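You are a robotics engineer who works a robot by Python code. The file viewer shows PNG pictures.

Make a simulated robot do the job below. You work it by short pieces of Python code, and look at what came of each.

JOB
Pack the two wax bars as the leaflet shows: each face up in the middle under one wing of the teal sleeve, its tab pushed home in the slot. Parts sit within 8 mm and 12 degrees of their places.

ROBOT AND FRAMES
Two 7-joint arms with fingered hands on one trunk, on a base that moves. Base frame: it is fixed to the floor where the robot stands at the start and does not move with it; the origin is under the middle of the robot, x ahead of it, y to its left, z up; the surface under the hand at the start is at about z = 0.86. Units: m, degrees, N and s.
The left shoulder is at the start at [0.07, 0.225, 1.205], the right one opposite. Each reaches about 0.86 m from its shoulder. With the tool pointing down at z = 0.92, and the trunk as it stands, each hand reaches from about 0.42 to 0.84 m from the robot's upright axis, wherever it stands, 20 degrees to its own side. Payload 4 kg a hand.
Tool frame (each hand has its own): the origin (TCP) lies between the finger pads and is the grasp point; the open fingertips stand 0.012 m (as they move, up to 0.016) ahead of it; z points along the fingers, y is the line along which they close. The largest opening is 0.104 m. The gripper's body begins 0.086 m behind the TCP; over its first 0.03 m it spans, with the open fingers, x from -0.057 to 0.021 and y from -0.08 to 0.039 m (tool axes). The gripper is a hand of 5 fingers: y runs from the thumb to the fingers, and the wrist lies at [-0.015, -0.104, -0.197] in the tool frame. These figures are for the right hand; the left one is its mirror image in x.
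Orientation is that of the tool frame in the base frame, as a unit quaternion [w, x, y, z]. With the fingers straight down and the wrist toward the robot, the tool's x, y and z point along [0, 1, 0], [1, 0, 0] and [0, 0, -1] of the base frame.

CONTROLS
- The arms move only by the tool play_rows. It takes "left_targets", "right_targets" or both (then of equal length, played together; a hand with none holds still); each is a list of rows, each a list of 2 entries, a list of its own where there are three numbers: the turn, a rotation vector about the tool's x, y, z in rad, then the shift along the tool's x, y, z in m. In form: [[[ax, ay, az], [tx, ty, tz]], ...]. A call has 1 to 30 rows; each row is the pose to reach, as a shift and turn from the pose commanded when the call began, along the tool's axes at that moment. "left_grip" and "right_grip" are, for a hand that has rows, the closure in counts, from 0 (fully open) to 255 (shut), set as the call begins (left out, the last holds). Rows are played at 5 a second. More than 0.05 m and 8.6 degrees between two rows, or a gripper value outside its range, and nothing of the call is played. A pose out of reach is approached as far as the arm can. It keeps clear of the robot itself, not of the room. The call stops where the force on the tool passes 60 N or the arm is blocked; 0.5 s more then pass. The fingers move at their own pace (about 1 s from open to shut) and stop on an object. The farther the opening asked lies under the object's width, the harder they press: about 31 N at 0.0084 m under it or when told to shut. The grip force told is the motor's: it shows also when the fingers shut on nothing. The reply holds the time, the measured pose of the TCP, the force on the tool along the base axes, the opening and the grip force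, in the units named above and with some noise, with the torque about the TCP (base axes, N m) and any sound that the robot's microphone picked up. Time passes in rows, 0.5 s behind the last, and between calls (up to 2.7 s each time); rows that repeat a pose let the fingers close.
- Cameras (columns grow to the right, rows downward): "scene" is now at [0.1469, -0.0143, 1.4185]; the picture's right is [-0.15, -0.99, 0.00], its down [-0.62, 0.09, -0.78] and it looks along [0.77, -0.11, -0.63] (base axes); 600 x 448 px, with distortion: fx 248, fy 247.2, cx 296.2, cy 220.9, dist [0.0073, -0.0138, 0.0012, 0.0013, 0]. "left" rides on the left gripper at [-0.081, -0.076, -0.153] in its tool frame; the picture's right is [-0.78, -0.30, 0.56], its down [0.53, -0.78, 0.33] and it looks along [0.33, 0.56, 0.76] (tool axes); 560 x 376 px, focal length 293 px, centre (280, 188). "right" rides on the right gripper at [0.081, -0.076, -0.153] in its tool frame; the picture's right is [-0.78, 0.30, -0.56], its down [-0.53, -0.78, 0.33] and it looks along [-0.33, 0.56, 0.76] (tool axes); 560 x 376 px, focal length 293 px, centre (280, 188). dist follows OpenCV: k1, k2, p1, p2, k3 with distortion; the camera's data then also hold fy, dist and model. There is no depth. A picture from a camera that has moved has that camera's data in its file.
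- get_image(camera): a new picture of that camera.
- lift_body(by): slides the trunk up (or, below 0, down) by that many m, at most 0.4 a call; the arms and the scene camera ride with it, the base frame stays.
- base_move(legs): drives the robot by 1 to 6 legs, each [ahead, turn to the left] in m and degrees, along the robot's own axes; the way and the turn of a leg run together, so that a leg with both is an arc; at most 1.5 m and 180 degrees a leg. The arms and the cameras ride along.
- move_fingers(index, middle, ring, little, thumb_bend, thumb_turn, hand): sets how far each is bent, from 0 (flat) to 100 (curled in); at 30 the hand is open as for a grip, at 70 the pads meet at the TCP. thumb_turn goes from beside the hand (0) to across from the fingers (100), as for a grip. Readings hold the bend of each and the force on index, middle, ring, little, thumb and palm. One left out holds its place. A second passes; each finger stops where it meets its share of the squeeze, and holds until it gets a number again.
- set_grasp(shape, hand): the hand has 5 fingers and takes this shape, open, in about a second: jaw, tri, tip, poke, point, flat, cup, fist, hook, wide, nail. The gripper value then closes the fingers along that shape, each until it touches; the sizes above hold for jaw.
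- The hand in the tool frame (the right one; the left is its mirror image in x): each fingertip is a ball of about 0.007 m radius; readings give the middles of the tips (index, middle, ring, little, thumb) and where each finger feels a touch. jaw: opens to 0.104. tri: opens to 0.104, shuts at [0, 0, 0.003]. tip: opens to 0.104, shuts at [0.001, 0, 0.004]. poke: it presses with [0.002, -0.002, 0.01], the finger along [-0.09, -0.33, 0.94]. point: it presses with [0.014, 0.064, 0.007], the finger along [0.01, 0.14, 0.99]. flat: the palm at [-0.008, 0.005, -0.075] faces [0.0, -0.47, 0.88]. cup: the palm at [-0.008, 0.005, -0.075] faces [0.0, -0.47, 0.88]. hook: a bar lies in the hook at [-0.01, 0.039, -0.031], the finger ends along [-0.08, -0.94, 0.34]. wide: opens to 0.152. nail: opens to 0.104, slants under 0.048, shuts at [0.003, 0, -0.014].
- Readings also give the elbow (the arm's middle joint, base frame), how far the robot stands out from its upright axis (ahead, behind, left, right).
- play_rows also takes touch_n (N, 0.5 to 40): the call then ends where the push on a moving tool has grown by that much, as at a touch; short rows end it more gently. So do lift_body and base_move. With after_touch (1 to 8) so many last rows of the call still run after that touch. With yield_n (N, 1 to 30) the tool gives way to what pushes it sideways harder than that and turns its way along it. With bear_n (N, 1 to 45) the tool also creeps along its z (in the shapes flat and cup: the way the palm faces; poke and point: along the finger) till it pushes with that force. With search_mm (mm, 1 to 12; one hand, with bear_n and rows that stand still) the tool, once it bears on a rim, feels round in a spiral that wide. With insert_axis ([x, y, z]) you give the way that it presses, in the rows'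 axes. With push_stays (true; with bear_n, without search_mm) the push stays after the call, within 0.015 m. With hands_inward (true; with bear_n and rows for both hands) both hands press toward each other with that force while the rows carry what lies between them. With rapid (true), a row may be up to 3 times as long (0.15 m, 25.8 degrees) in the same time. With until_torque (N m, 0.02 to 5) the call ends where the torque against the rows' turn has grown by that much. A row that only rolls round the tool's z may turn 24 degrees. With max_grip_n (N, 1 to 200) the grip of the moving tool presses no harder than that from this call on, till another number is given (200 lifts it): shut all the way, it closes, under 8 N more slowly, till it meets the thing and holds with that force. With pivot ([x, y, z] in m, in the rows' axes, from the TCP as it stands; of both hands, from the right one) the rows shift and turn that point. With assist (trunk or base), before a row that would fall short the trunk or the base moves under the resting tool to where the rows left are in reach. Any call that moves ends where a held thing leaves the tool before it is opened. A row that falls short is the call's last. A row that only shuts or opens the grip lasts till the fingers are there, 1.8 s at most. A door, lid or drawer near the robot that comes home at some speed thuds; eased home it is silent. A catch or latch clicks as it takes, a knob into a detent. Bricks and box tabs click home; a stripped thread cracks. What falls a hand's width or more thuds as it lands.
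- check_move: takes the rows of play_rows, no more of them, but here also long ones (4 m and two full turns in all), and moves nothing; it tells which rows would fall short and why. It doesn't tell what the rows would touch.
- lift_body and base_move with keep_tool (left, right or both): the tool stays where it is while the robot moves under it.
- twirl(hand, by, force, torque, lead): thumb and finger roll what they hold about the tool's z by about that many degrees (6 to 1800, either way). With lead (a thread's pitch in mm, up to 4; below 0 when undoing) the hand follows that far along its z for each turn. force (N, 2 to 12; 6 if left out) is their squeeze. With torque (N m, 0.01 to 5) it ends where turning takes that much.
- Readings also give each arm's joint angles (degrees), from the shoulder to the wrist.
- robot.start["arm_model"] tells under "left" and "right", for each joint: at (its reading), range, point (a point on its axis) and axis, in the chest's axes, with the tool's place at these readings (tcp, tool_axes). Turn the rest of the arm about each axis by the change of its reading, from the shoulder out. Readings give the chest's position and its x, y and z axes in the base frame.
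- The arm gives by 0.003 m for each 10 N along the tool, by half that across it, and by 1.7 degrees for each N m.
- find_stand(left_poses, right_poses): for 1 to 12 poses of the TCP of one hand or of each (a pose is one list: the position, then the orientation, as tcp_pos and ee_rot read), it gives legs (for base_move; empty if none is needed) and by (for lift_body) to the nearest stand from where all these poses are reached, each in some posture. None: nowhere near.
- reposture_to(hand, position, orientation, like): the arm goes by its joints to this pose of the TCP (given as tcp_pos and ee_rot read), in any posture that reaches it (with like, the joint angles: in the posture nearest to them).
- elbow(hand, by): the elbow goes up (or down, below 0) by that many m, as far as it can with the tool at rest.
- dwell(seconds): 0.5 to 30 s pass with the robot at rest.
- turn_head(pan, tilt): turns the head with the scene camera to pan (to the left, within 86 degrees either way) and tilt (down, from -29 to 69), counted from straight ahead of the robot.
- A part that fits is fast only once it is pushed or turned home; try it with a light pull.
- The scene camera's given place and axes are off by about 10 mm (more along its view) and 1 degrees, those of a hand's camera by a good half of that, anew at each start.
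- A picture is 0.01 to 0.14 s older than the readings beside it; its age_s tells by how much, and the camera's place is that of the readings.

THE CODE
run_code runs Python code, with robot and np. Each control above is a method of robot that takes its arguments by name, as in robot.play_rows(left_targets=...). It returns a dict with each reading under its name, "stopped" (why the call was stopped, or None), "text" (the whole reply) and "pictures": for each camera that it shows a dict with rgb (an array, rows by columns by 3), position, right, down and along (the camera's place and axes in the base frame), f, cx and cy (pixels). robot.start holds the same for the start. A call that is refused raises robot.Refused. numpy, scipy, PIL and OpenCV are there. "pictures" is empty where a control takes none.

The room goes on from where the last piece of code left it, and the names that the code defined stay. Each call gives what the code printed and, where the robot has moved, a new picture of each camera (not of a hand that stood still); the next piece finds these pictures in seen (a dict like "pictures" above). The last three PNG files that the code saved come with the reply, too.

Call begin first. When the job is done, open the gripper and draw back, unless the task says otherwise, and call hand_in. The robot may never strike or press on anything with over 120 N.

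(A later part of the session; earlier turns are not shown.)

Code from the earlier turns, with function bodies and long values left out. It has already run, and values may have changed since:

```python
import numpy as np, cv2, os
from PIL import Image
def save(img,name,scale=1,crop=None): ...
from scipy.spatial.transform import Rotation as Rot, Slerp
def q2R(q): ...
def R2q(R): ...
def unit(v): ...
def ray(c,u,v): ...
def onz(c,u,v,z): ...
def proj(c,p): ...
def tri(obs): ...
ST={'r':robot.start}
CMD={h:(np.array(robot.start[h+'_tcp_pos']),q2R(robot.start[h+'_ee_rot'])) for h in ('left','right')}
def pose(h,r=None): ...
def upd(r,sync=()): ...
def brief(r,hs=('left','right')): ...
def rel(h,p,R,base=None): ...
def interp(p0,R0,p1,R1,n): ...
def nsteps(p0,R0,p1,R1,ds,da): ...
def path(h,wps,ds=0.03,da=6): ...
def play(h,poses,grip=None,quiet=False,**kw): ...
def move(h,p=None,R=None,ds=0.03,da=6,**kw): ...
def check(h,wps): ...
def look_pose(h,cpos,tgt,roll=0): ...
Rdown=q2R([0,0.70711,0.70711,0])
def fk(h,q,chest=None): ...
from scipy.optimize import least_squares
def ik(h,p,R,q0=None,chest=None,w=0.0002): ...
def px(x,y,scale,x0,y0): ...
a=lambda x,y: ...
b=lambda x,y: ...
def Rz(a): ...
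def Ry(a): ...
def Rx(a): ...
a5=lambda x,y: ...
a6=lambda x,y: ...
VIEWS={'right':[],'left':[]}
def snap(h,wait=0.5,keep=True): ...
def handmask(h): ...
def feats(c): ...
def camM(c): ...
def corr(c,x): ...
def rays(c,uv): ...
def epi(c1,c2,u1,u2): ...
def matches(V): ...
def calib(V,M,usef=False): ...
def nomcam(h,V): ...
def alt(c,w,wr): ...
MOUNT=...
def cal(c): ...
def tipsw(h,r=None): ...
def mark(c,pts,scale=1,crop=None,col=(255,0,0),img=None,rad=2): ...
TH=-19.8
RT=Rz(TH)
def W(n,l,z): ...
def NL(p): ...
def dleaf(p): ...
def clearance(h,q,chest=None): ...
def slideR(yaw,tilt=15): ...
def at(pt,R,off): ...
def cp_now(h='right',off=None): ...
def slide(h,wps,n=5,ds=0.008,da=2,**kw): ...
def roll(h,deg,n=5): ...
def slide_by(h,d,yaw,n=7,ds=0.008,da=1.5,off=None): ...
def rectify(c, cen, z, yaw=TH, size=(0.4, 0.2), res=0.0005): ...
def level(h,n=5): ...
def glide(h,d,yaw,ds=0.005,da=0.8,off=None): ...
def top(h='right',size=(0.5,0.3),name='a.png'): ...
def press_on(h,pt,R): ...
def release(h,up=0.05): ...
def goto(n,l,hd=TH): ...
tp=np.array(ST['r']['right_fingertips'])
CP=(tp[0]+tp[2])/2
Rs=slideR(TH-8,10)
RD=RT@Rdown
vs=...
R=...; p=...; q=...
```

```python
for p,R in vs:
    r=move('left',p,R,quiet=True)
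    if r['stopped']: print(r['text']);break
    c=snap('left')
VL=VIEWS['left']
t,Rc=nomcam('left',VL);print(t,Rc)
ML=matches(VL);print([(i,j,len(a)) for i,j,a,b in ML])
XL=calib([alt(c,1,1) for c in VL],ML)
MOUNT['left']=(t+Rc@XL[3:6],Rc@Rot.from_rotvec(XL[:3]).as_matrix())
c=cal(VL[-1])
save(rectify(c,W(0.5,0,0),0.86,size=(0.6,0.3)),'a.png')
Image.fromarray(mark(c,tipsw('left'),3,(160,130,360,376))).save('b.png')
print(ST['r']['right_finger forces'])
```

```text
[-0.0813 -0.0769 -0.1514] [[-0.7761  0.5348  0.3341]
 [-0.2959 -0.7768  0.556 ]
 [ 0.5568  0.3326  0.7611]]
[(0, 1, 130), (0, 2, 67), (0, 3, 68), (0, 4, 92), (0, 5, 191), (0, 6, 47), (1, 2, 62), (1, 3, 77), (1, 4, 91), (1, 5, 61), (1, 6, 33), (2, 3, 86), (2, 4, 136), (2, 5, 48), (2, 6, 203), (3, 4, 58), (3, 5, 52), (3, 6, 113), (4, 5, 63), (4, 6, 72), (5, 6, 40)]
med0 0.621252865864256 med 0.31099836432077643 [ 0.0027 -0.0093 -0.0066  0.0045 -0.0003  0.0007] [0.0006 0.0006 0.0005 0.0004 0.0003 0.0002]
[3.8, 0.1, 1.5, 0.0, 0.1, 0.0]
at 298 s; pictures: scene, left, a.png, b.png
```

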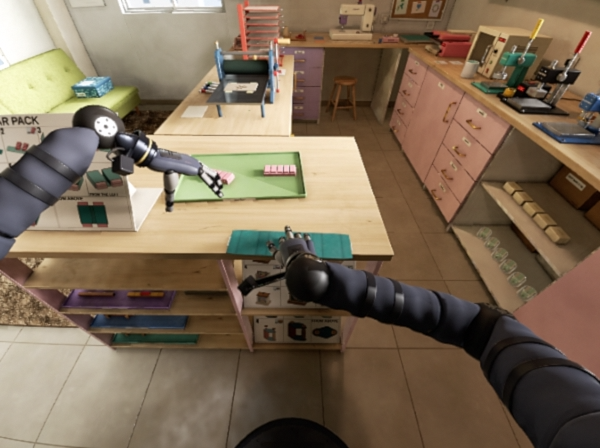

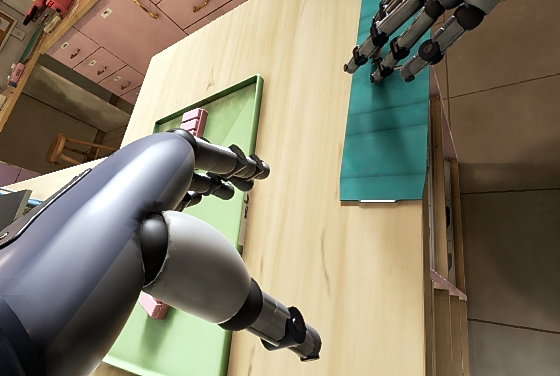

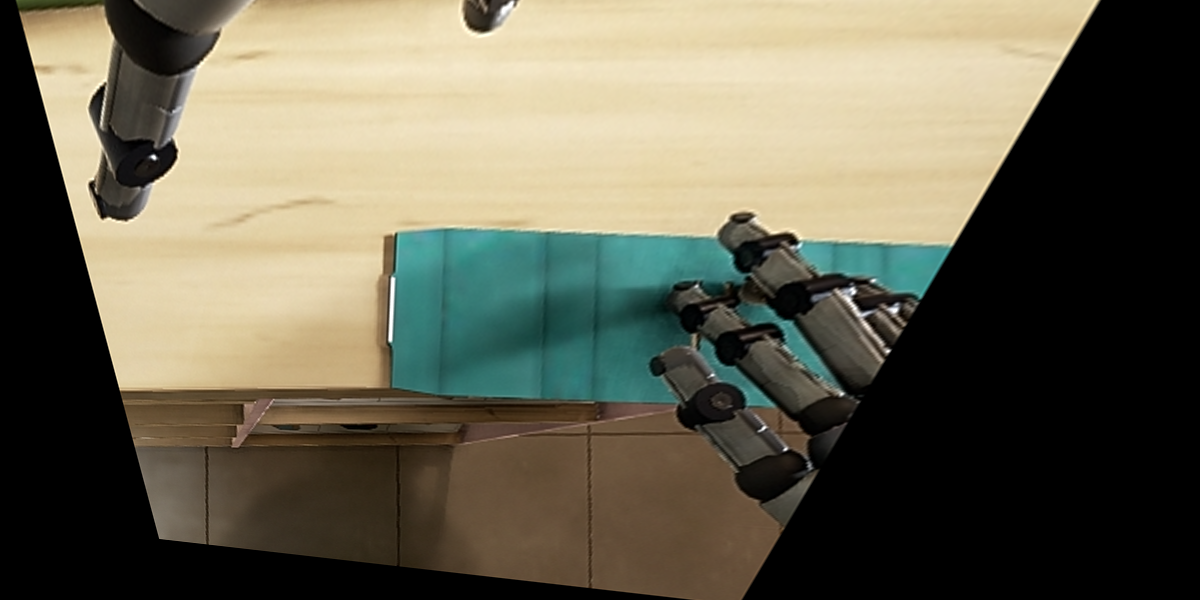

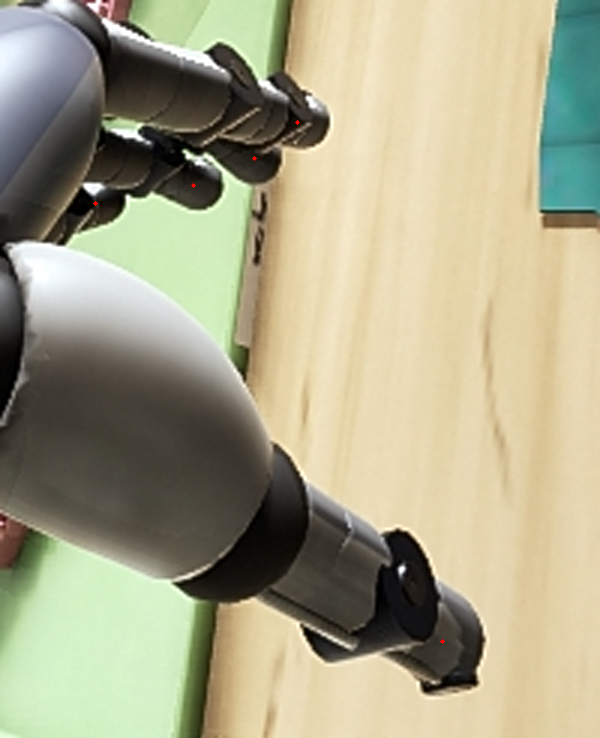

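```python
r=glide('right',W(-0.021,0.0,0),3.5,ds=0.002,da=0.5)
c=cal(snap('left',keep=False))
save(rectify(c,W(0.5,0,0),0.86,size=(0.6,0.3)),'a.png')
r=upd(robot.set_grasp(shape='point',hand='left'));r=upd(robot.dwell(seconds=0.5));print(r['left_fingertips'])
IL=np.array(r['left_fingertips'][0])
def Rh(roll=0,pitch=0,yaw=0):
    # tool z along +n (pitched down by pitch), y up, then rolled about the tool z
    return RT@Rz(yaw)@Ry(pitch)@np.array([[0,0,1.],[1,0,0],[0,1,0]])@Rz(roll)
for pitch in (0,15,30):
    wps=[at(W(0.40,0.15,1.0),Rh(0,45),IL),at(W(0.39,0.10,0.85),Rh(0,pitch),IL),at(W(0.44,0.075,0.84),Rh(0,pitch),IL)]
    print(check('left',wps));q=None
    for p,R in wps:
        q,e1,e2,pts=ik('left',p,R,q);print(np.round(q),round(e1,4),NL(pts[3]),NL(pts[5]))
```

```text
t 300.6 stopped: None
  right p [0.3577, -0.1977, 0.8413] q [0.092, 0.729, 0.678, 0.033] F [1.5, -0.9, 3.7] w 0.0405 g 1.9 ff [1.5, 0.0, 2.0, 0.1, 0.0, 0.0]
   >> right_touch: [[0.0065, 0.0822, -0.0066], -, [-0.0274, 0.0771, -0.0053], -, -]
[ 0.479  -0.0528  0.8627] [13.0, 0.0, 17.0, 13.0, 75.0, 6.0] [44.6, 22.6, -73.1, 118.9, 6.4, -88.4, 61.4]
[[-0.0133, 0.0616, -0.0002], [0.0096, -0.0063, -0.0581], [0.0249, -0.0101, -0.062], [0.037, -0.0088, -0.0675], [-0.0169, 0.0311, -0.0263]]
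left hand would fall short: row 1, 2 (row 1: joint 4 at its end (1 is at the shoulder); short by 0.04 m and 17.0 degrees; another posture of the arm reaches the last pose; with assist the robot looks for a place from which the rows are in reach)
left fingertips at the last pose, as now bent (base frame): [[0.439, -0.08, 0.84], [0.393, -0.038, 0.771], [0.394, -0.022, 0.768], [0.393, -0.009, 0.769], [0.413, -0.073, 0.809]]
[ 38.  74. -87. 143. -50. -74. 106.] 0.0268 [0.0686 0.47   1.0799] [0.1559 0.1886 0.9816]
[  28.   35. -100.   79.  -95. -106.  134.] 0.0 [0.1317 0.3284 0.9136] [0.193  0.1283 0.684 ]
[  31.   27.  -98.   69.  -91. -102.  138.] 0.0 [0.1534 0.292  0.9039] [0.243  0.1033 0.674 ]
left hand would fall short: row 1, 2 (row 1: joint 4 at its end (1 is at the shoulder); short by 0.04 m and 17.0 degrees; another posture of the arm reaches the last pose; with assist the robot looks for a place from which the rows are in reach)
left fingertips at the last pose, as now bent (base frame): [[0.439, -0.08, 0.84], [0.378, -0.032, 0.788], [0.379, -0.017, 0.786], [0.378, -0.004, 0.789], [0.406, -0.071, 0.817]]
[ 38.  74. -87. 143. -50. -74. 106.] 0.0268 [0.0686 0.47   1.0799] [0.1559 0.1886 0.9816]
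[ 26.  43. -98.  97. -88. -96. 126.] 0.0 [0.1113 0.3671 0.9339] [0.1568 0.1283 0.7406]
[ 29.  36. -96.  89. -84. -91. 127.] 0.0 [0.1357 0.3374 0.9221] [0.2068 0.1033 0.7306]
left hand would fall short: row 1, 2 (row 1: joint 4 at its end (1 is at the shoulder); short by 0.04 m and 17.0 degrees; another posture of the arm reaches the last pose; with assist the robot looks for a place from which the rows are in reach)
left fingertips at the last pose, as now bent (base frame): [[0.439, -0.08, 0.84], [0.368, -0.028, 0.809], [0.368, -0.013, 0.808], [0.369, 0.0, 0.812], [0.402, -0.069, 0.827]]
[ 38.  74. -87. 143. -50. -74. 106.] 0.0268 [0.0686 0.47   1.0799] [0.1559 0.1886 0.9816]
[ 25.  50. -96. 113. -76. -87. 117.] 0.0 [0.0975 0.3962 0.9571] [0.1364 0.1283 0.8047]
[ 29.  43. -93. 106. -71. -83. 117.] 0.0 [0.1239 0.3693 0.9424] [0.1864 0.1033 0.7947]
at 303 s; pictures: scene, right, left, a.png
```

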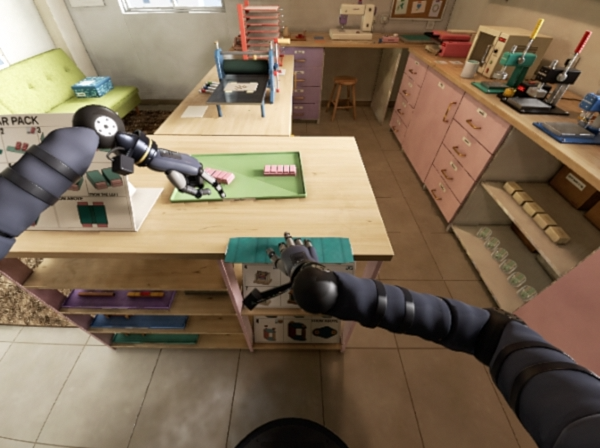

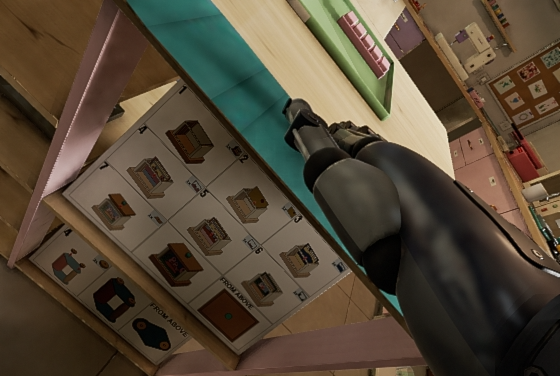

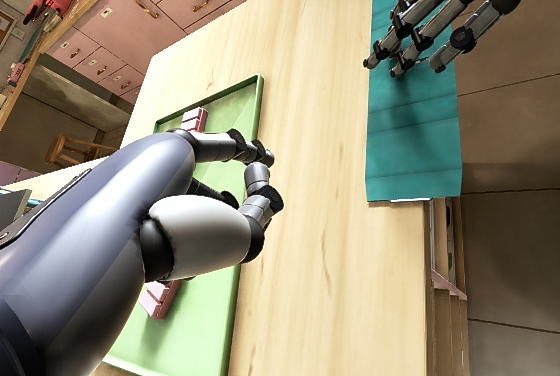

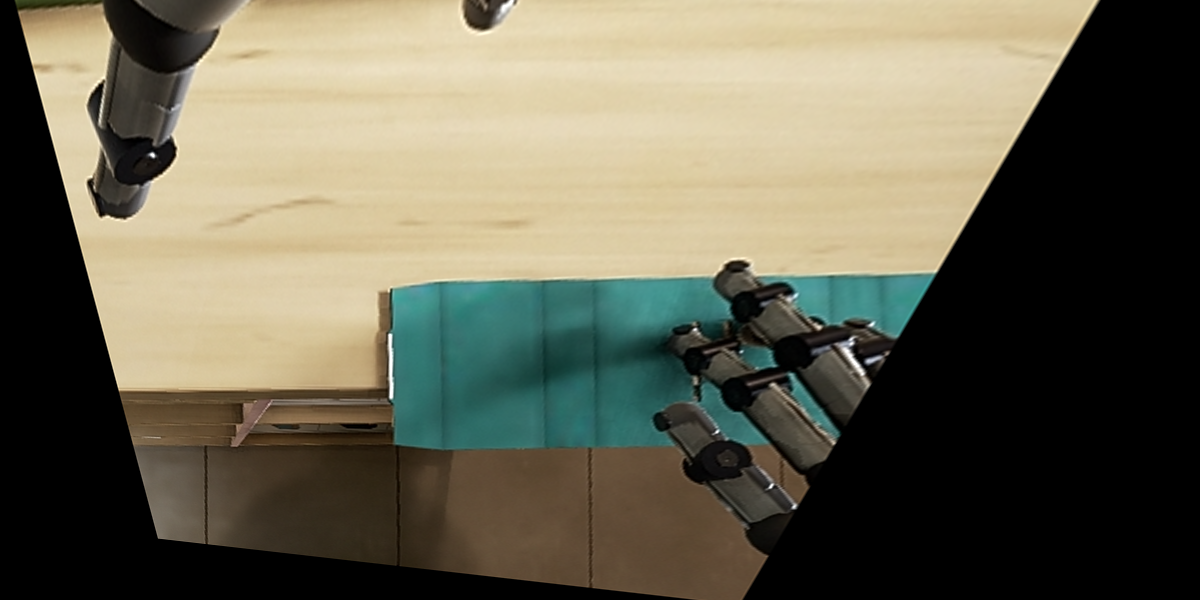

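```python
Rl=Rh(0,22,-25)
wps=[at(W(0.47,0.14,0.97),Rh(0,60,-45),IL),at(W(0.405,0.12,0.90),Rh(0,35,-35),IL),at(W(0.40,0.09,0.838),Rl,IL)]
print(check('left',wps+[at(W(0.44,0.068,0.838),Rl,IL),at(W(0.44,0.03,0.91),Rl,IL)]));q=None
for p,R in wps+[at(W(0.44,0.03,0.91),Rl,IL)]:
    q,e1,e2,pts=ik('left',p,R,q);print(np.round(q),round(e1,4),NL(pts[3]),NL(pts[5]),NL(p+R@MOUNT['left'][0]))
```

```text
every row is in reach
left fingertips at the last pose, as now bent (base frame): [[0.424, -0.122, 0.91], [0.384, -0.049, 0.868], [0.391, -0.035, 0.866], [0.397, -0.023, 0.869], [0.396, -0.098, 0.891]]
[ 38.  81. -53. 115. 118. -17. -44.] 0.0 [0.0534 0.4809 1.1183] [0.3187 0.3313 1.0576] [0.2819 0.2272 1.0289]
[ 19.  74. -70. 115.  73.  40. -20.] 0.0 [0.0427 0.4704 1.0659] [0.211  0.2903 0.877 ] [0.1992 0.177  0.8711]
[ 11.  53. -71.  97.  68.  59. -29.] 0.0 [0.048  0.4104 0.957 ] [0.1901 0.2191 0.7578] [0.198  0.1054 0.7645]
[ 16.  50. -66. 109.  82.  48. -45.] 0.0 [0.0712 0.398  0.9489] [0.2301 0.1591 0.8298] [0.238  0.0454 0.8365]
at 303 s; pictures: scene
```

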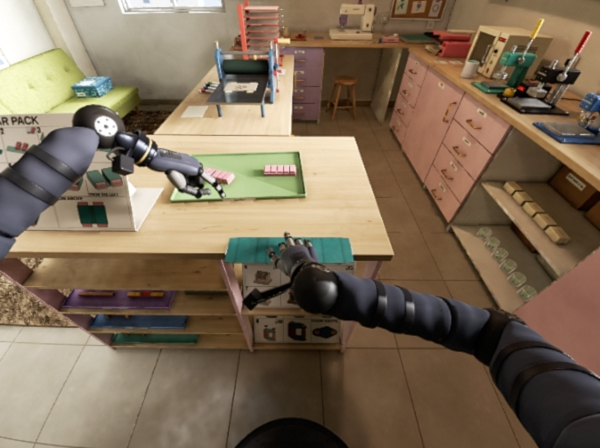

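```python
r=play('left',path('left',wps,ds=0.02,da=4));print(r['left_joint angles'],NL(tipsw('left')[0]),r['right_finger forces'])
cR=cal(snap('right',keep=False))
Image.fromarray(mark(cR,tipsw('left')[:1],3,(0,0,330,250))).save('a.png')
```

```text
t 308.5 stopped: None
  left p [0.3987, -0.0261, 0.7789] q [0.515, 0.766, 0.319, 0.217] F [0.3, 0.6, -0.5] w 0.0001 g 0.0 ff [0.0, 0.0, 0.0, 0.1, 0.1, 0.0]
   >> right_touch: [[0.0079, 0.0817, -0.0073], -, [-0.0278, 0.0765, -0.0051], -, -]
[-21.9, 2.3, 8.4, 97.1, 135.7, -43.8, -130.3] [0.3991 0.0886 0.836 ] [2.4, 0.0, 1.0, 0.1, 0.0, 0.0]
at 309 s; pictures: scene, left, a.png
```

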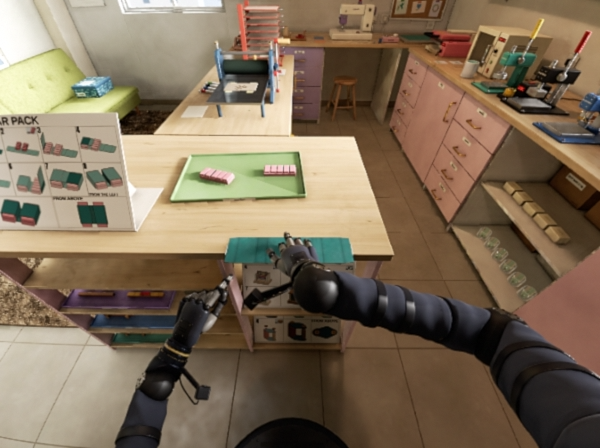

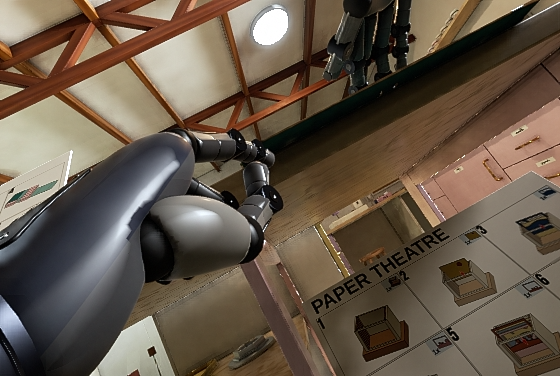

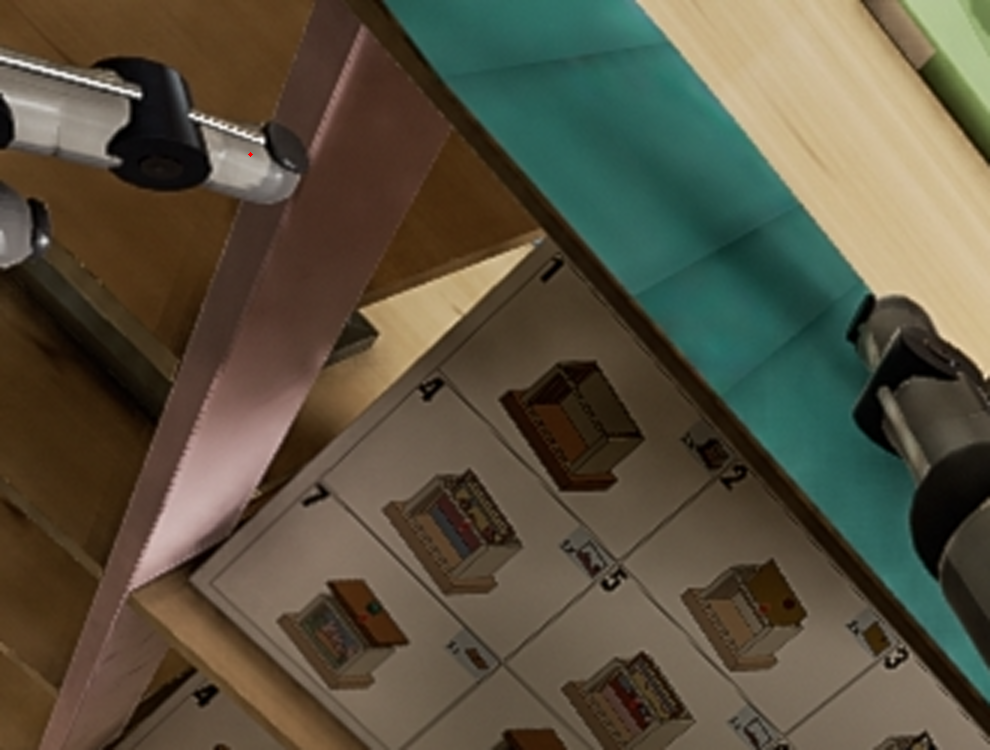

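```python
Z0=0.860
def arcpt(l1,sg,phi,rad,off,n):
    a=np.radians(phi);return W(n,l1+sg*(rad*np.cos(a)+off*np.sin(a)),Z0+rad*np.sin(a)-off*np.cos(a))
r=move('left',*at(W(0.439,0.067,0.842),Rl,IL),ds=0.005,touch_n=3)
ims=[]
def both(crop=(0,0,330,250)):
    cR=cal(snap('right',keep=False));cS=robot.get_image(camera='scene')['pictures']['scene']
    return np.hstack([cv2.resize(cR['rgb'][crop[1]:crop[3],crop[0]:crop[2]],(528,400),interpolation=cv2.INTER_CUBIC),cv2.resize(cS['rgb'][200:300,210:360],(600,400),interpolation=cv2.INTER_CUBIC)])
for a0,a1 in ((-8,8),(8,22),(22,-6)):
    r=play('left',[at(arcpt(0.002,1,a,0.065,0.009,0.439),Rl,IL) for a in np.linspace(a0,a1,9)[1:]])
    ims.append(both());print(ST['r']['left_finger forces'])
save(np.vstack(ims),'a.png')
```

```text
t 311.4 stopped: None
  left p [0.4285, -0.0637, 0.7846] q [0.515, 0.766, 0.319, 0.216] F [-0.5, -0.2, 0.4] w 0.0001 g 0.1 ff [0.0, 0.1, 0.0, 0.1, 0.0, 0.0]
   >> right_touch: [[0.0077, 0.0818, -0.0073], -, [-0.0289, 0.0775, -0.005], -, -]
t 313.3 stopped: None
  left p [0.4274, -0.0603, 0.8034] q [0.514, 0.765, 0.32, 0.217] F [0.0, -0.2, -0.5] w 0.0001 g 0.1 ff [0.3, 0.0, 0.0, 0.0, 0.0, 0.0]
   >> left_touch: [[-0.0149, 0.0662, -0.019], -, -, -, -]
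   >> right_touch: [[0.0078, 0.0815, -0.0066], -, [-0.0277, 0.0769, -0.0046], -, -]
[0.2, 0.1, 0.0, 0.1, 0.0, 0.1]
t 315.9 stopped: None
  left p [0.4298, -0.0622, 0.8178] q [0.515, 0.766, 0.32, 0.216] F [0.4, 0.6, 0.7] w 0.0001 g 0.2 ff [0.5, 0.1, 0.1, 0.0, 0.0, 0.1]
   >> left_touch: [[-0.0187, 0.0684, -0.0028], -, -, -, -]
   >> right_touch: [[0.0082, 0.0823, -0.0064], -, [-0.0274, 0.077, -0.0052], -, -]
[0.5, 0.0, 0.0, 0.1, 0.0, 0.0]
t 318.4 stopped: None
  left p [0.4293, -0.0619, 0.7867] q [0.516, 0.765, 0.319, 0.217] F [-0.4, -0.7, -0.9] w 0.0959 g 0.0 ff [0.0, 0.0, 0.0, 0.0, 0.0, 0.0]
   >> right_touch: [[0.0084, 0.083, -0.007], -, [-0.0283, 0.0773, -0.0043], -, -]
[0.1, 0.0, 0.0, 0.0, 0.1, 0.1]
at 319 s; pictures: scene, left, a.png
```

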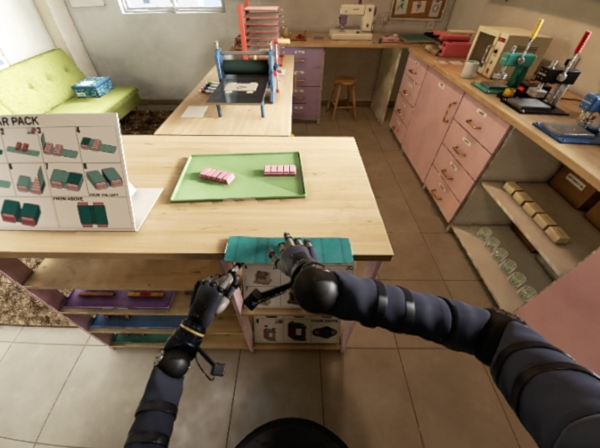

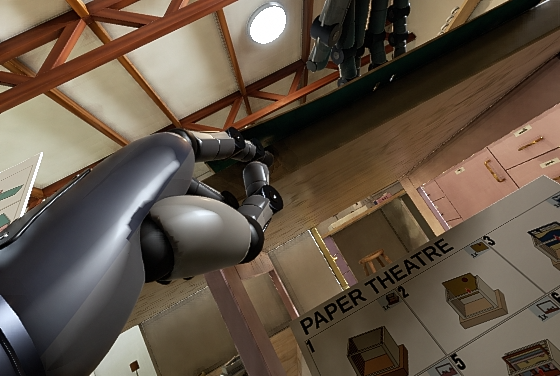

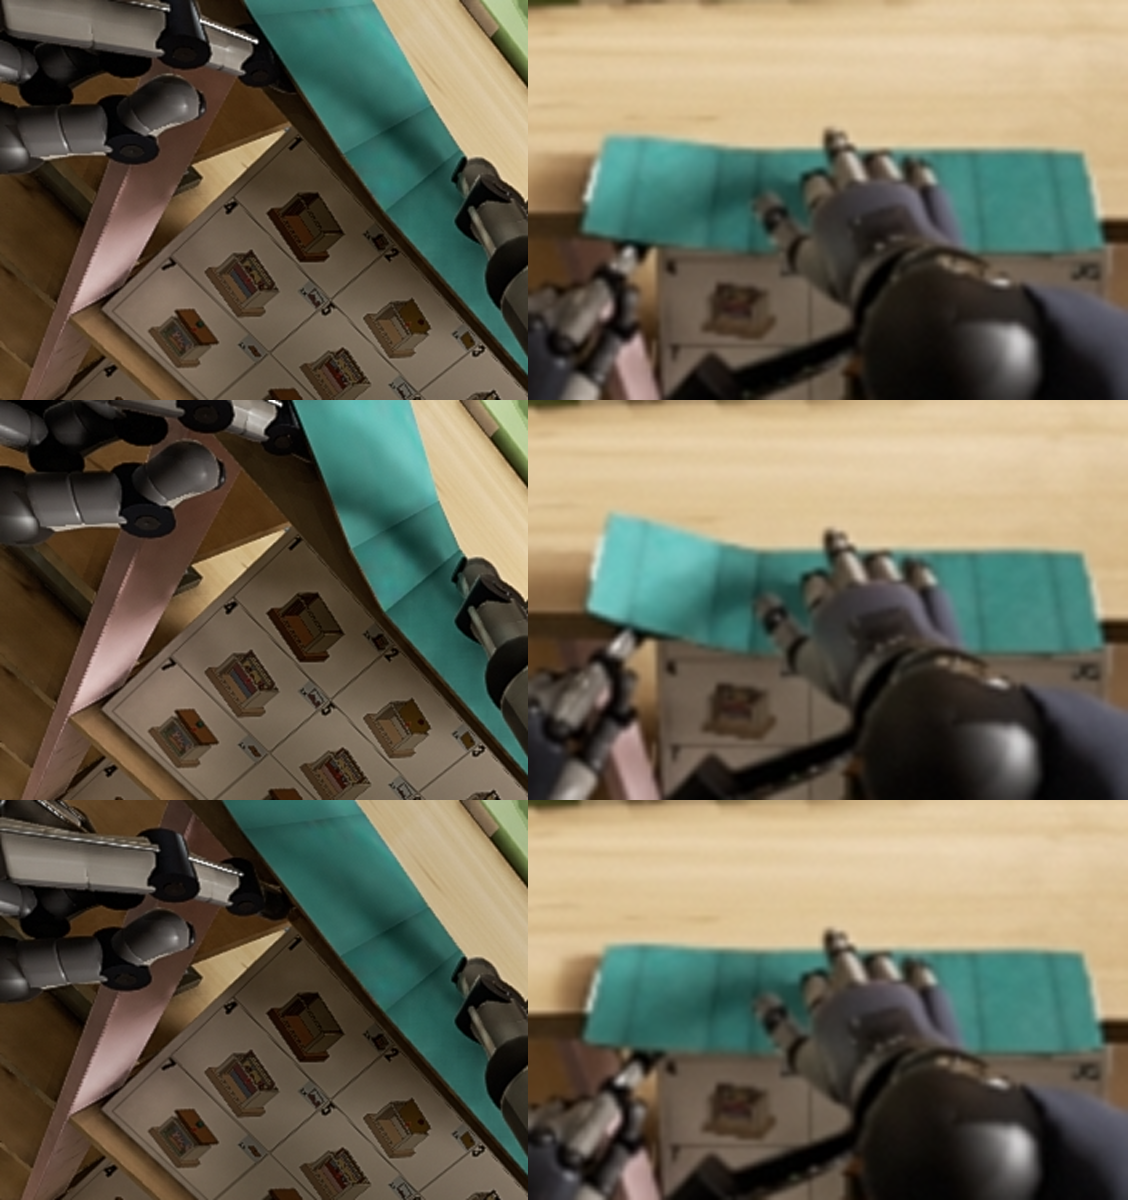

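```python
ims=[];CS=[]
def both(crop=(0,0,330,250)):
    cR=cal(snap('right',keep=False));cS=robot.get_image(camera='scene')['pictures']['scene'];cL=cal(snap('left',keep=False));CS.append((cR,cL,cS))
    return np.hstack([cv2.resize(cR['rgb'][crop[1]:crop[3],crop[0]:crop[2]],(528,400),interpolation=cv2.INTER_CUBIC),cv2.resize(cL['rgb'][0:250,150:480],(528,400),interpolation=cv2.INTER_CUBIC),cv2.resize(cS['rgb'][200:300,210:360],(600,400),interpolation=cv2.INTER_CUBIC)])
def ffs(h,n=4):
    out=[]
    for i in range(n):
        r=upd(robot.dwell(seconds=0.5));out.append(r[h+'_finger forces'])
    return np.mean(out,0)
for a0,a1 in ((-6,30),(30,45),(45,-4)):
    r=play('left',[at(arcpt(0.002,1,a,0.062,0.009,0.441),Rl,IL) for a in np.linspace(a0,a1,12)[1:]],quiet=True)
    ims.append(both());print(a1,ffs('left'),ST['r']['left_touch'] if 'left_touch' in ST['r'] else None,ST['r']['right_finger forces'],NL(tipsw('left')[0]))
save(np.vstack(ims),'a.png')
```

```text
30 [0.475 0.05  0.075 0.025 0.025 0.025] [[-0.0189, 0.069, -0.0033], None, None, None, None] [1.7, 0.0, 1.6, 0.1, 0.1, 0.0] [0.4406 0.0593 0.884 ]
45 [0.425 0.05  0.075 0.025 0.05  0.025] [[-0.0186, 0.0692, -0.0029], None, None, None, None] [1.8, 0.0, 1.6, 0.1, 0.1, 0.0] [0.4407 0.0522 0.8982]
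-4 [0.025 0.05  0.025 0.025 0.075 0.05 ] None [1.7, 0.1, 1.8, 0.0, 0.0, 0.0] [0.4433 0.0626 0.8477]
at 336 s; pictures: scene, left, a.png
```

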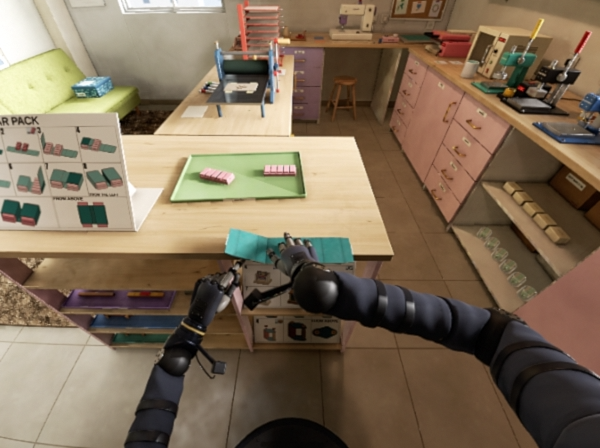

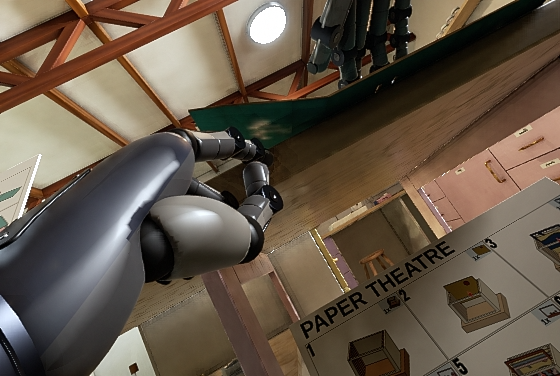

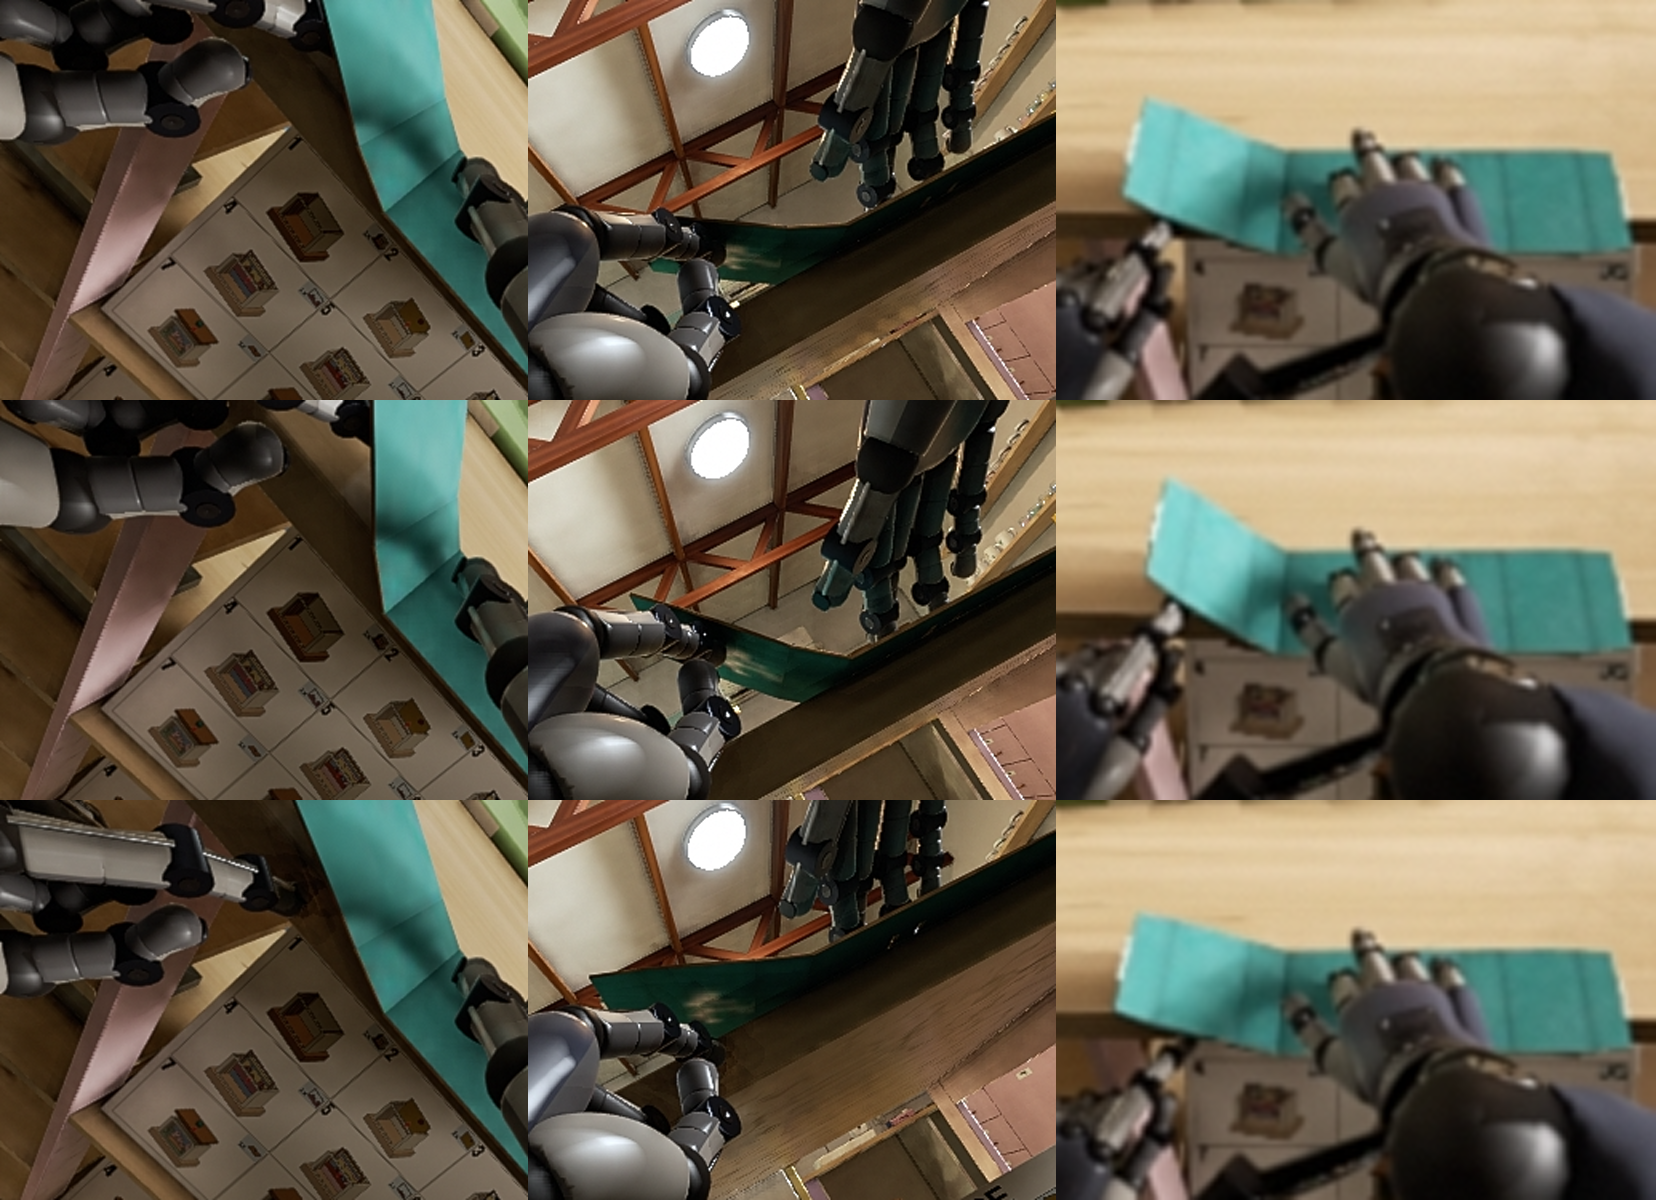

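```python
G=dict(hw=0.040,b=0.0587,w=0.0255,r=0.051,f=0.0235,tap=0.003,tab=0.0025,z=0.860)
# x = [n,l,theta, L1,L2,L3, R1,R2,R3]
def s2w(x,u,v,z): # u along the sleeve (left +), v across (far +)
    return W(x[0],x[1],0)+Rz(TH+x[2])@np.array([v,u,0.])+[0,0,z]
def chain(x,sg,g=None):
    g=g or G
    a=np.cumsum(x[3:6] if sg>0 else x[6:9]);pts=[np.array([g['b'],0.])]
    for L,t in zip((g['w'],g['r'],g['f'],g['tab']),(a[0],a[1],a[2],a[2])): pts.append(pts[-1]+L*np.array([np.cos(np.radians(t)),np.sin(np.radians(t))]))
    return np.array(pts)
def panels(x,g=None):
    g=g or G;hw=g['hw'];z=g['z']
    out=[np.array([s2w(x,u,v,z) for u,v in ((g['b'],-hw),(g['b'],hw),(-g['b'],hw),(-g['b'],-hw))])]
    for sg in (1,-1):
        c=chain(x,sg,g);ws=[hw,hw,hw,hw-g['tap']]
        for i in range(3):
            out.append(np.array([s2w(x,sg*c[j][0],s*ws[j],z+c[j][1]) for j,s in ((i,-1),(i,1),(i+1,1),(i+1,-1))]))
    return out
def slots(x):
    return [np.array([s2w(x,sg*0.0079+du,v,G['z']) for du,v in ((-.002,-.019),(-.002,.019),(.002,.019),(.002,-.019))]) for sg in (1,-1)]
def tabs(x):
    out=[]
    for sg in (1,-1):
        c=chain(x,sg);out.append(np.array([s2w(x,sg*c[j][0],s*0.016,G['z']+c[j][1]) for j,s in ((3,-1),(3,1),(4,1),(4,-1))]))
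    return out
def overlay(c,x,scale=2,crop=None,extra=()):
    x0,y0=(crop[0],crop[1]) if crop else (0,0)
    img=c['rgb'] if crop is None else c['rgb'][crop[1]:crop[3],crop[0]:crop[2]]
    img=cv2.resize(img,None,fx=scale,fy=scale,interpolation=cv2.INTER_CUBIC).copy()
    for col,qs in (((255,0,0),panels(x)),((255,255,0),slots(x)+tabs(x)),((0,0,255),extra)):
        for q in qs:
            if ((q-c['position'])@c['along']).min()<0.02: continue
            uv=(proj(c,q)-[x0,y0]+.5)*scale-.5
            if np.abs(uv).max()<1e4: cv2.polylines(img,[np.round(uv*8).astype(np.int32)],True,col,1,cv2.LINE_AA,3)
    return img
def tealness(c):
    if 'teal' not in c:
        f=c['rgb'].astype(np.float32);c['teal']=(np.minimum(f[...,1],f[...,2]*1.15)-f[...,0])/(f[...,1]+12)
    return c['teal']
from scipy.ndimage import map_coordinates
TS=np.linspace(0.08,0.92,9)
def samples(x,g=None):
    Q=np.array(panels(x,g));A=Q.reshape(-1,3);B=np.roll(Q,-1,1).reshape(-1,3)
    return (A[:,None]+(B-A)[:,None]*TS[None,:,None]).reshape(-1,3),np.repeat(B-A,len(TS),0)
def find_edges(c,x,rng=5,g=None):
    Pt,D=samples(x,g);dep=(Pt-c['position'])@c['along'];uv=proj(c,Pt);d=proj(c,Pt+D*0.01)-uv
    nr=np.stack([d[:,1],-d[:,0]],1);nr/=np.linalg.norm(nr,axis=1,keepdims=True)+1e-9
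    H,Wd=c['rgb'].shape[:2];m=np.zeros((H,Wd),np.uint8)
    for q in panels(x,g):
        if ((q-c['position'])@c['along']).min()>0.02: cv2.fillPoly(m,[np.round(np.clip(proj(c,q),-4000,4000)*8).astype(np.int32)],1,8,3)
    T=tealness(c);out=[];s=np.arange(-rng-2,rng+2.01,0.25)
    for i in range(len(Pt)):
        if dep[i]<0.03 or not(8<uv[i,0]<Wd-8 and 8<uv[i,1]<H-8): continue
        a,b=[m[int(round(uv[i,1]+k*nr[i,1])),int(round(uv[i,0]+k*nr[i,0]))] for k in (-2.5,2.5)]
        if a==b: continue
        n=nr[i] if a else -nr[i]
        v=map_coordinates(T,[uv[i,1]+s*n[1],uv[i,0]+s*n[0]],order=1,mode='nearest')
        gr=v[:-8]-v[8:];k=np.argmax(gr-0.004*np.abs(s[4:-4]))
        vin=v[max(k-4,0)];vout=v[min(k+12,len(v)-1)]
        if vin<0.15 or vout>0.08 or gr[k]<0.12: continue
        mid=(vin+vout)/2;seg=np.arange(max(k-2,0),min(k+11,len(v)-1));cr=[j for j in seg if v[j]>=mid>v[j+1]]
        if not cr: continue
        j=cr[0];sj=s[j]+0.25*(v[j]-mid)/(v[j]-v[j+1])
        out.append((i,uv[i]+sj*n,n))
    return out
def fit(cams,x0,free,rngs=(8,5,3,3),pts=(),gfree=(),verbose=True,sig=None):
    x=np.array(x0,float);g=dict(G);sc=np.array([0.001,0.001,0.5]+[1.]*6)[free];x00=x.copy()
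    for rng in rngs:
        E=[find_edges(c,x,rng,g) for c in cams]
        def unpack(y):
            xx=x.copy();xx[free]=x[free]+y[:len(free)]*sc;gg=dict(g)
            for k,val in zip(gfree,y[len(free):]): gg[k]=g[k]+val*0.001
            return xx,gg
        def f(y):
            xx,gg=unpack(y);Pt,_=samples(xx,gg);res=[]
            for c,e in zip(cams,E):
                if not e: continue
                uv=proj(c,Pt[[a[0] for a in e]]);res.append(((uv-np.array([a[1] for a in e]))*np.array([a[2] for a in e])).sum(1))
            for c,fn,uv in pts: res.append(3*(proj(c,fn(xx))[0]-uv))
            res.append((xx[free]-x00[free])/sc*0.02)
            return np.concatenate(res)
        s=least_squares(f,np.zeros(len(free)+len(gfree)),loss='cauchy',f_scale=max(0.8,rng/4),diff_step=None,x_scale=1.0)
        x,g=unpack(s.x)
    if verbose: print('fit',np.round(x[:2],4),np.round(x[2:],1),'n',[len(e) for e in E],'med',round(float(np.median(np.abs(s.fun))),2),{k:round(g[k],4) for k in gfree})
    return x
X=np.array([0.467,-0.056,1.0,0,0,0,0,0,0.])
X=fit([c],X,[0,1,2],gfree=['hw'])
res=[]
for cs,a in zip(CS,((25,10),(42,8),(22,3))):
    x=X.copy();x[3:5]=a;x=fit(cs[:2],x,[0,1,2,3,4,5]);res.append(np.hstack([overlay(cs[0],x,2,(0,0,400,280)),overlay(cs[1],x,2,(150,0,550,280))]))
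save(np.vstack(res),'a.png')
```

```text
fit [ 0.4691 -0.0544] [1. 0. 0. 0. 0. 0. 0.] n [85] med 0.11 {'hw': np.float64(0.0421)}
fit [ 0.4659 -0.0531] [ 0.6 26.7  8.2 -0.5  0.   0.   0. ] n [52, 45] med 0.33 {}
fit [ 0.4656 -0.0543] [ 0.7 41.6  7.2  2.6  0.   0.   0. ] n [49, 52] med 0.36 {}
fit [ 0.4658 -0.054 ] [ 0.8 22.   2.8 -0.3  0.   0.   0. ] n [51, 45] med 0.61 {}
at 336 s; pictures: a.png
```

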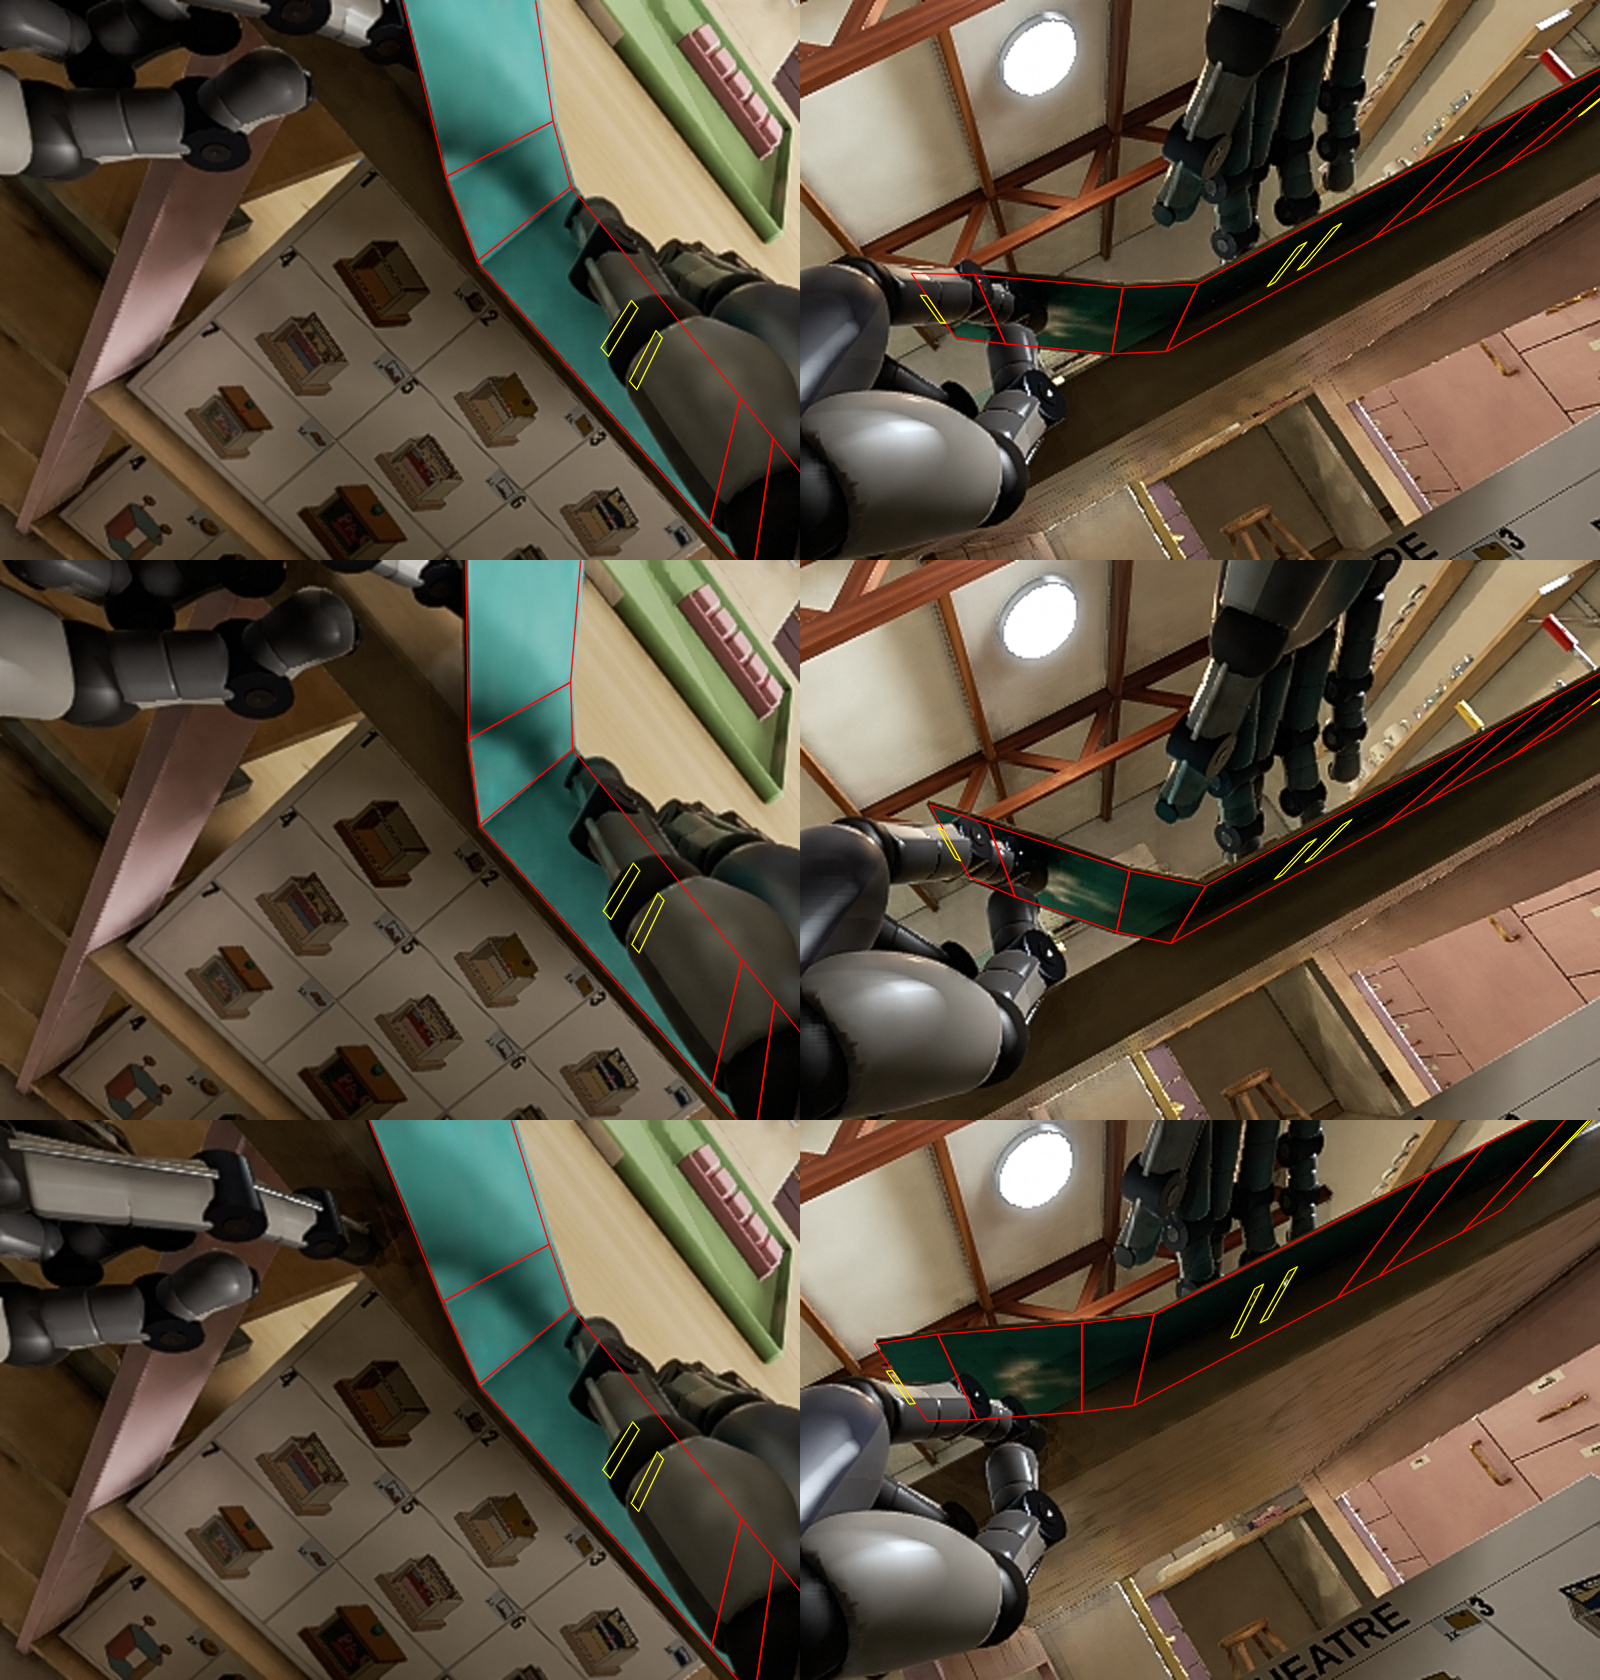

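```python
X=x.copy();G['hw']=0.041
r=move('left',*at(W(0.40,0.09,0.838),Rl,IL),ds=0.01,quiet=True)
wps=[at(W(0.405,0.14,0.90),Rh(0,35,-35),IL),at(W(0.47,0.17,0.98),Rh(0,60,-35),IL)]
print(check('left',wps))
r=play('left',path('left',wps,ds=0.02,da=4));print(r['left_joint angles'])
release('right',0.04)
Rr=Rh(0,22,25)
r=upd(robot.set_grasp(shape='flat',hand='left'))
r=upd(robot.move_fingers(index=12,middle=0,ring=12,little=10,hand='left'))
r=move('right',*at(W(0.50,-0.26,0.97),Rh(0,70,30),CP),ds=0.02,da=4)
r=upd(robot.set_grasp(shape='point',hand='right'));r=upd(robot.dwell(seconds=0.5));print(r['right_fingertips'],r['left_fingertips'])
cR=cal(snap('right'));cL=cal(snap('left'))
X=fit([cR,cL],X,[0,1,2,3,4,5,6,7,8])
save(np.hstack([overlay(cL,X,1.5),overlay(cR,X,1.5)]),'a.png')
```

```text
every row is in reach
left fingertips at the last pose, as now bent (base frame): [[0.5, -0.001, 0.98], [0.468, 0.086, 0.995], [0.478, 0.098, 0.999], [0.486, 0.107, 1.002], [0.473, 0.03, 0.987]]
t 340.8 stopped: None
  left p [0.4802, 0.0512, 0.9463] q [0.249, 0.92, 0.292, 0.079] F [-0.2, -0.8, 0.2] w 0.0961 g 0.1 ff [0.0, 0.1, 0.1, 0.0, 0.0, 0.0]
   >> right_touch: [[0.0075, 0.0812, -0.0072], -, [-0.028, 0.0771, -0.005], -, -]
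[-6.4, 69.0, 0.1, 120.9, 80.6, -28.5, -12.8]
t 349.1 stopped: None
  right p [0.3103, -0.4197, 0.9354] q [0.106, 0.631, 0.758, 0.129] F [0.7, 0.1, 1.7] w 0.0398 g 0.1 ff [0.1, 0.1, 0.0, 0.1, 0.0, 0.0]
[[0.0145, 0.062, -0.0007], [-0.0095, -0.0074, -0.0568], [-0.0248, -0.0101, -0.0622], [-0.0372, -0.0086, -0.0658], [0.018, 0.0313, -0.0268]] [[-0.0106, 0.0843, -0.0106], [0.0111, 0.1065, -0.0193], [0.0308, 0.0838, -0.0111], [0.0516, 0.0704, -0.0298], [-0.0413, 0.0577, -0.0475]]
fit [ 0.4675 -0.0568] [ 1.5 25.  -1.7 -0.9  6.4 -5.3 -0.8] n [88, 111] med 0.63 {}
at 351 s; pictures: scene, right, left, a.png
```

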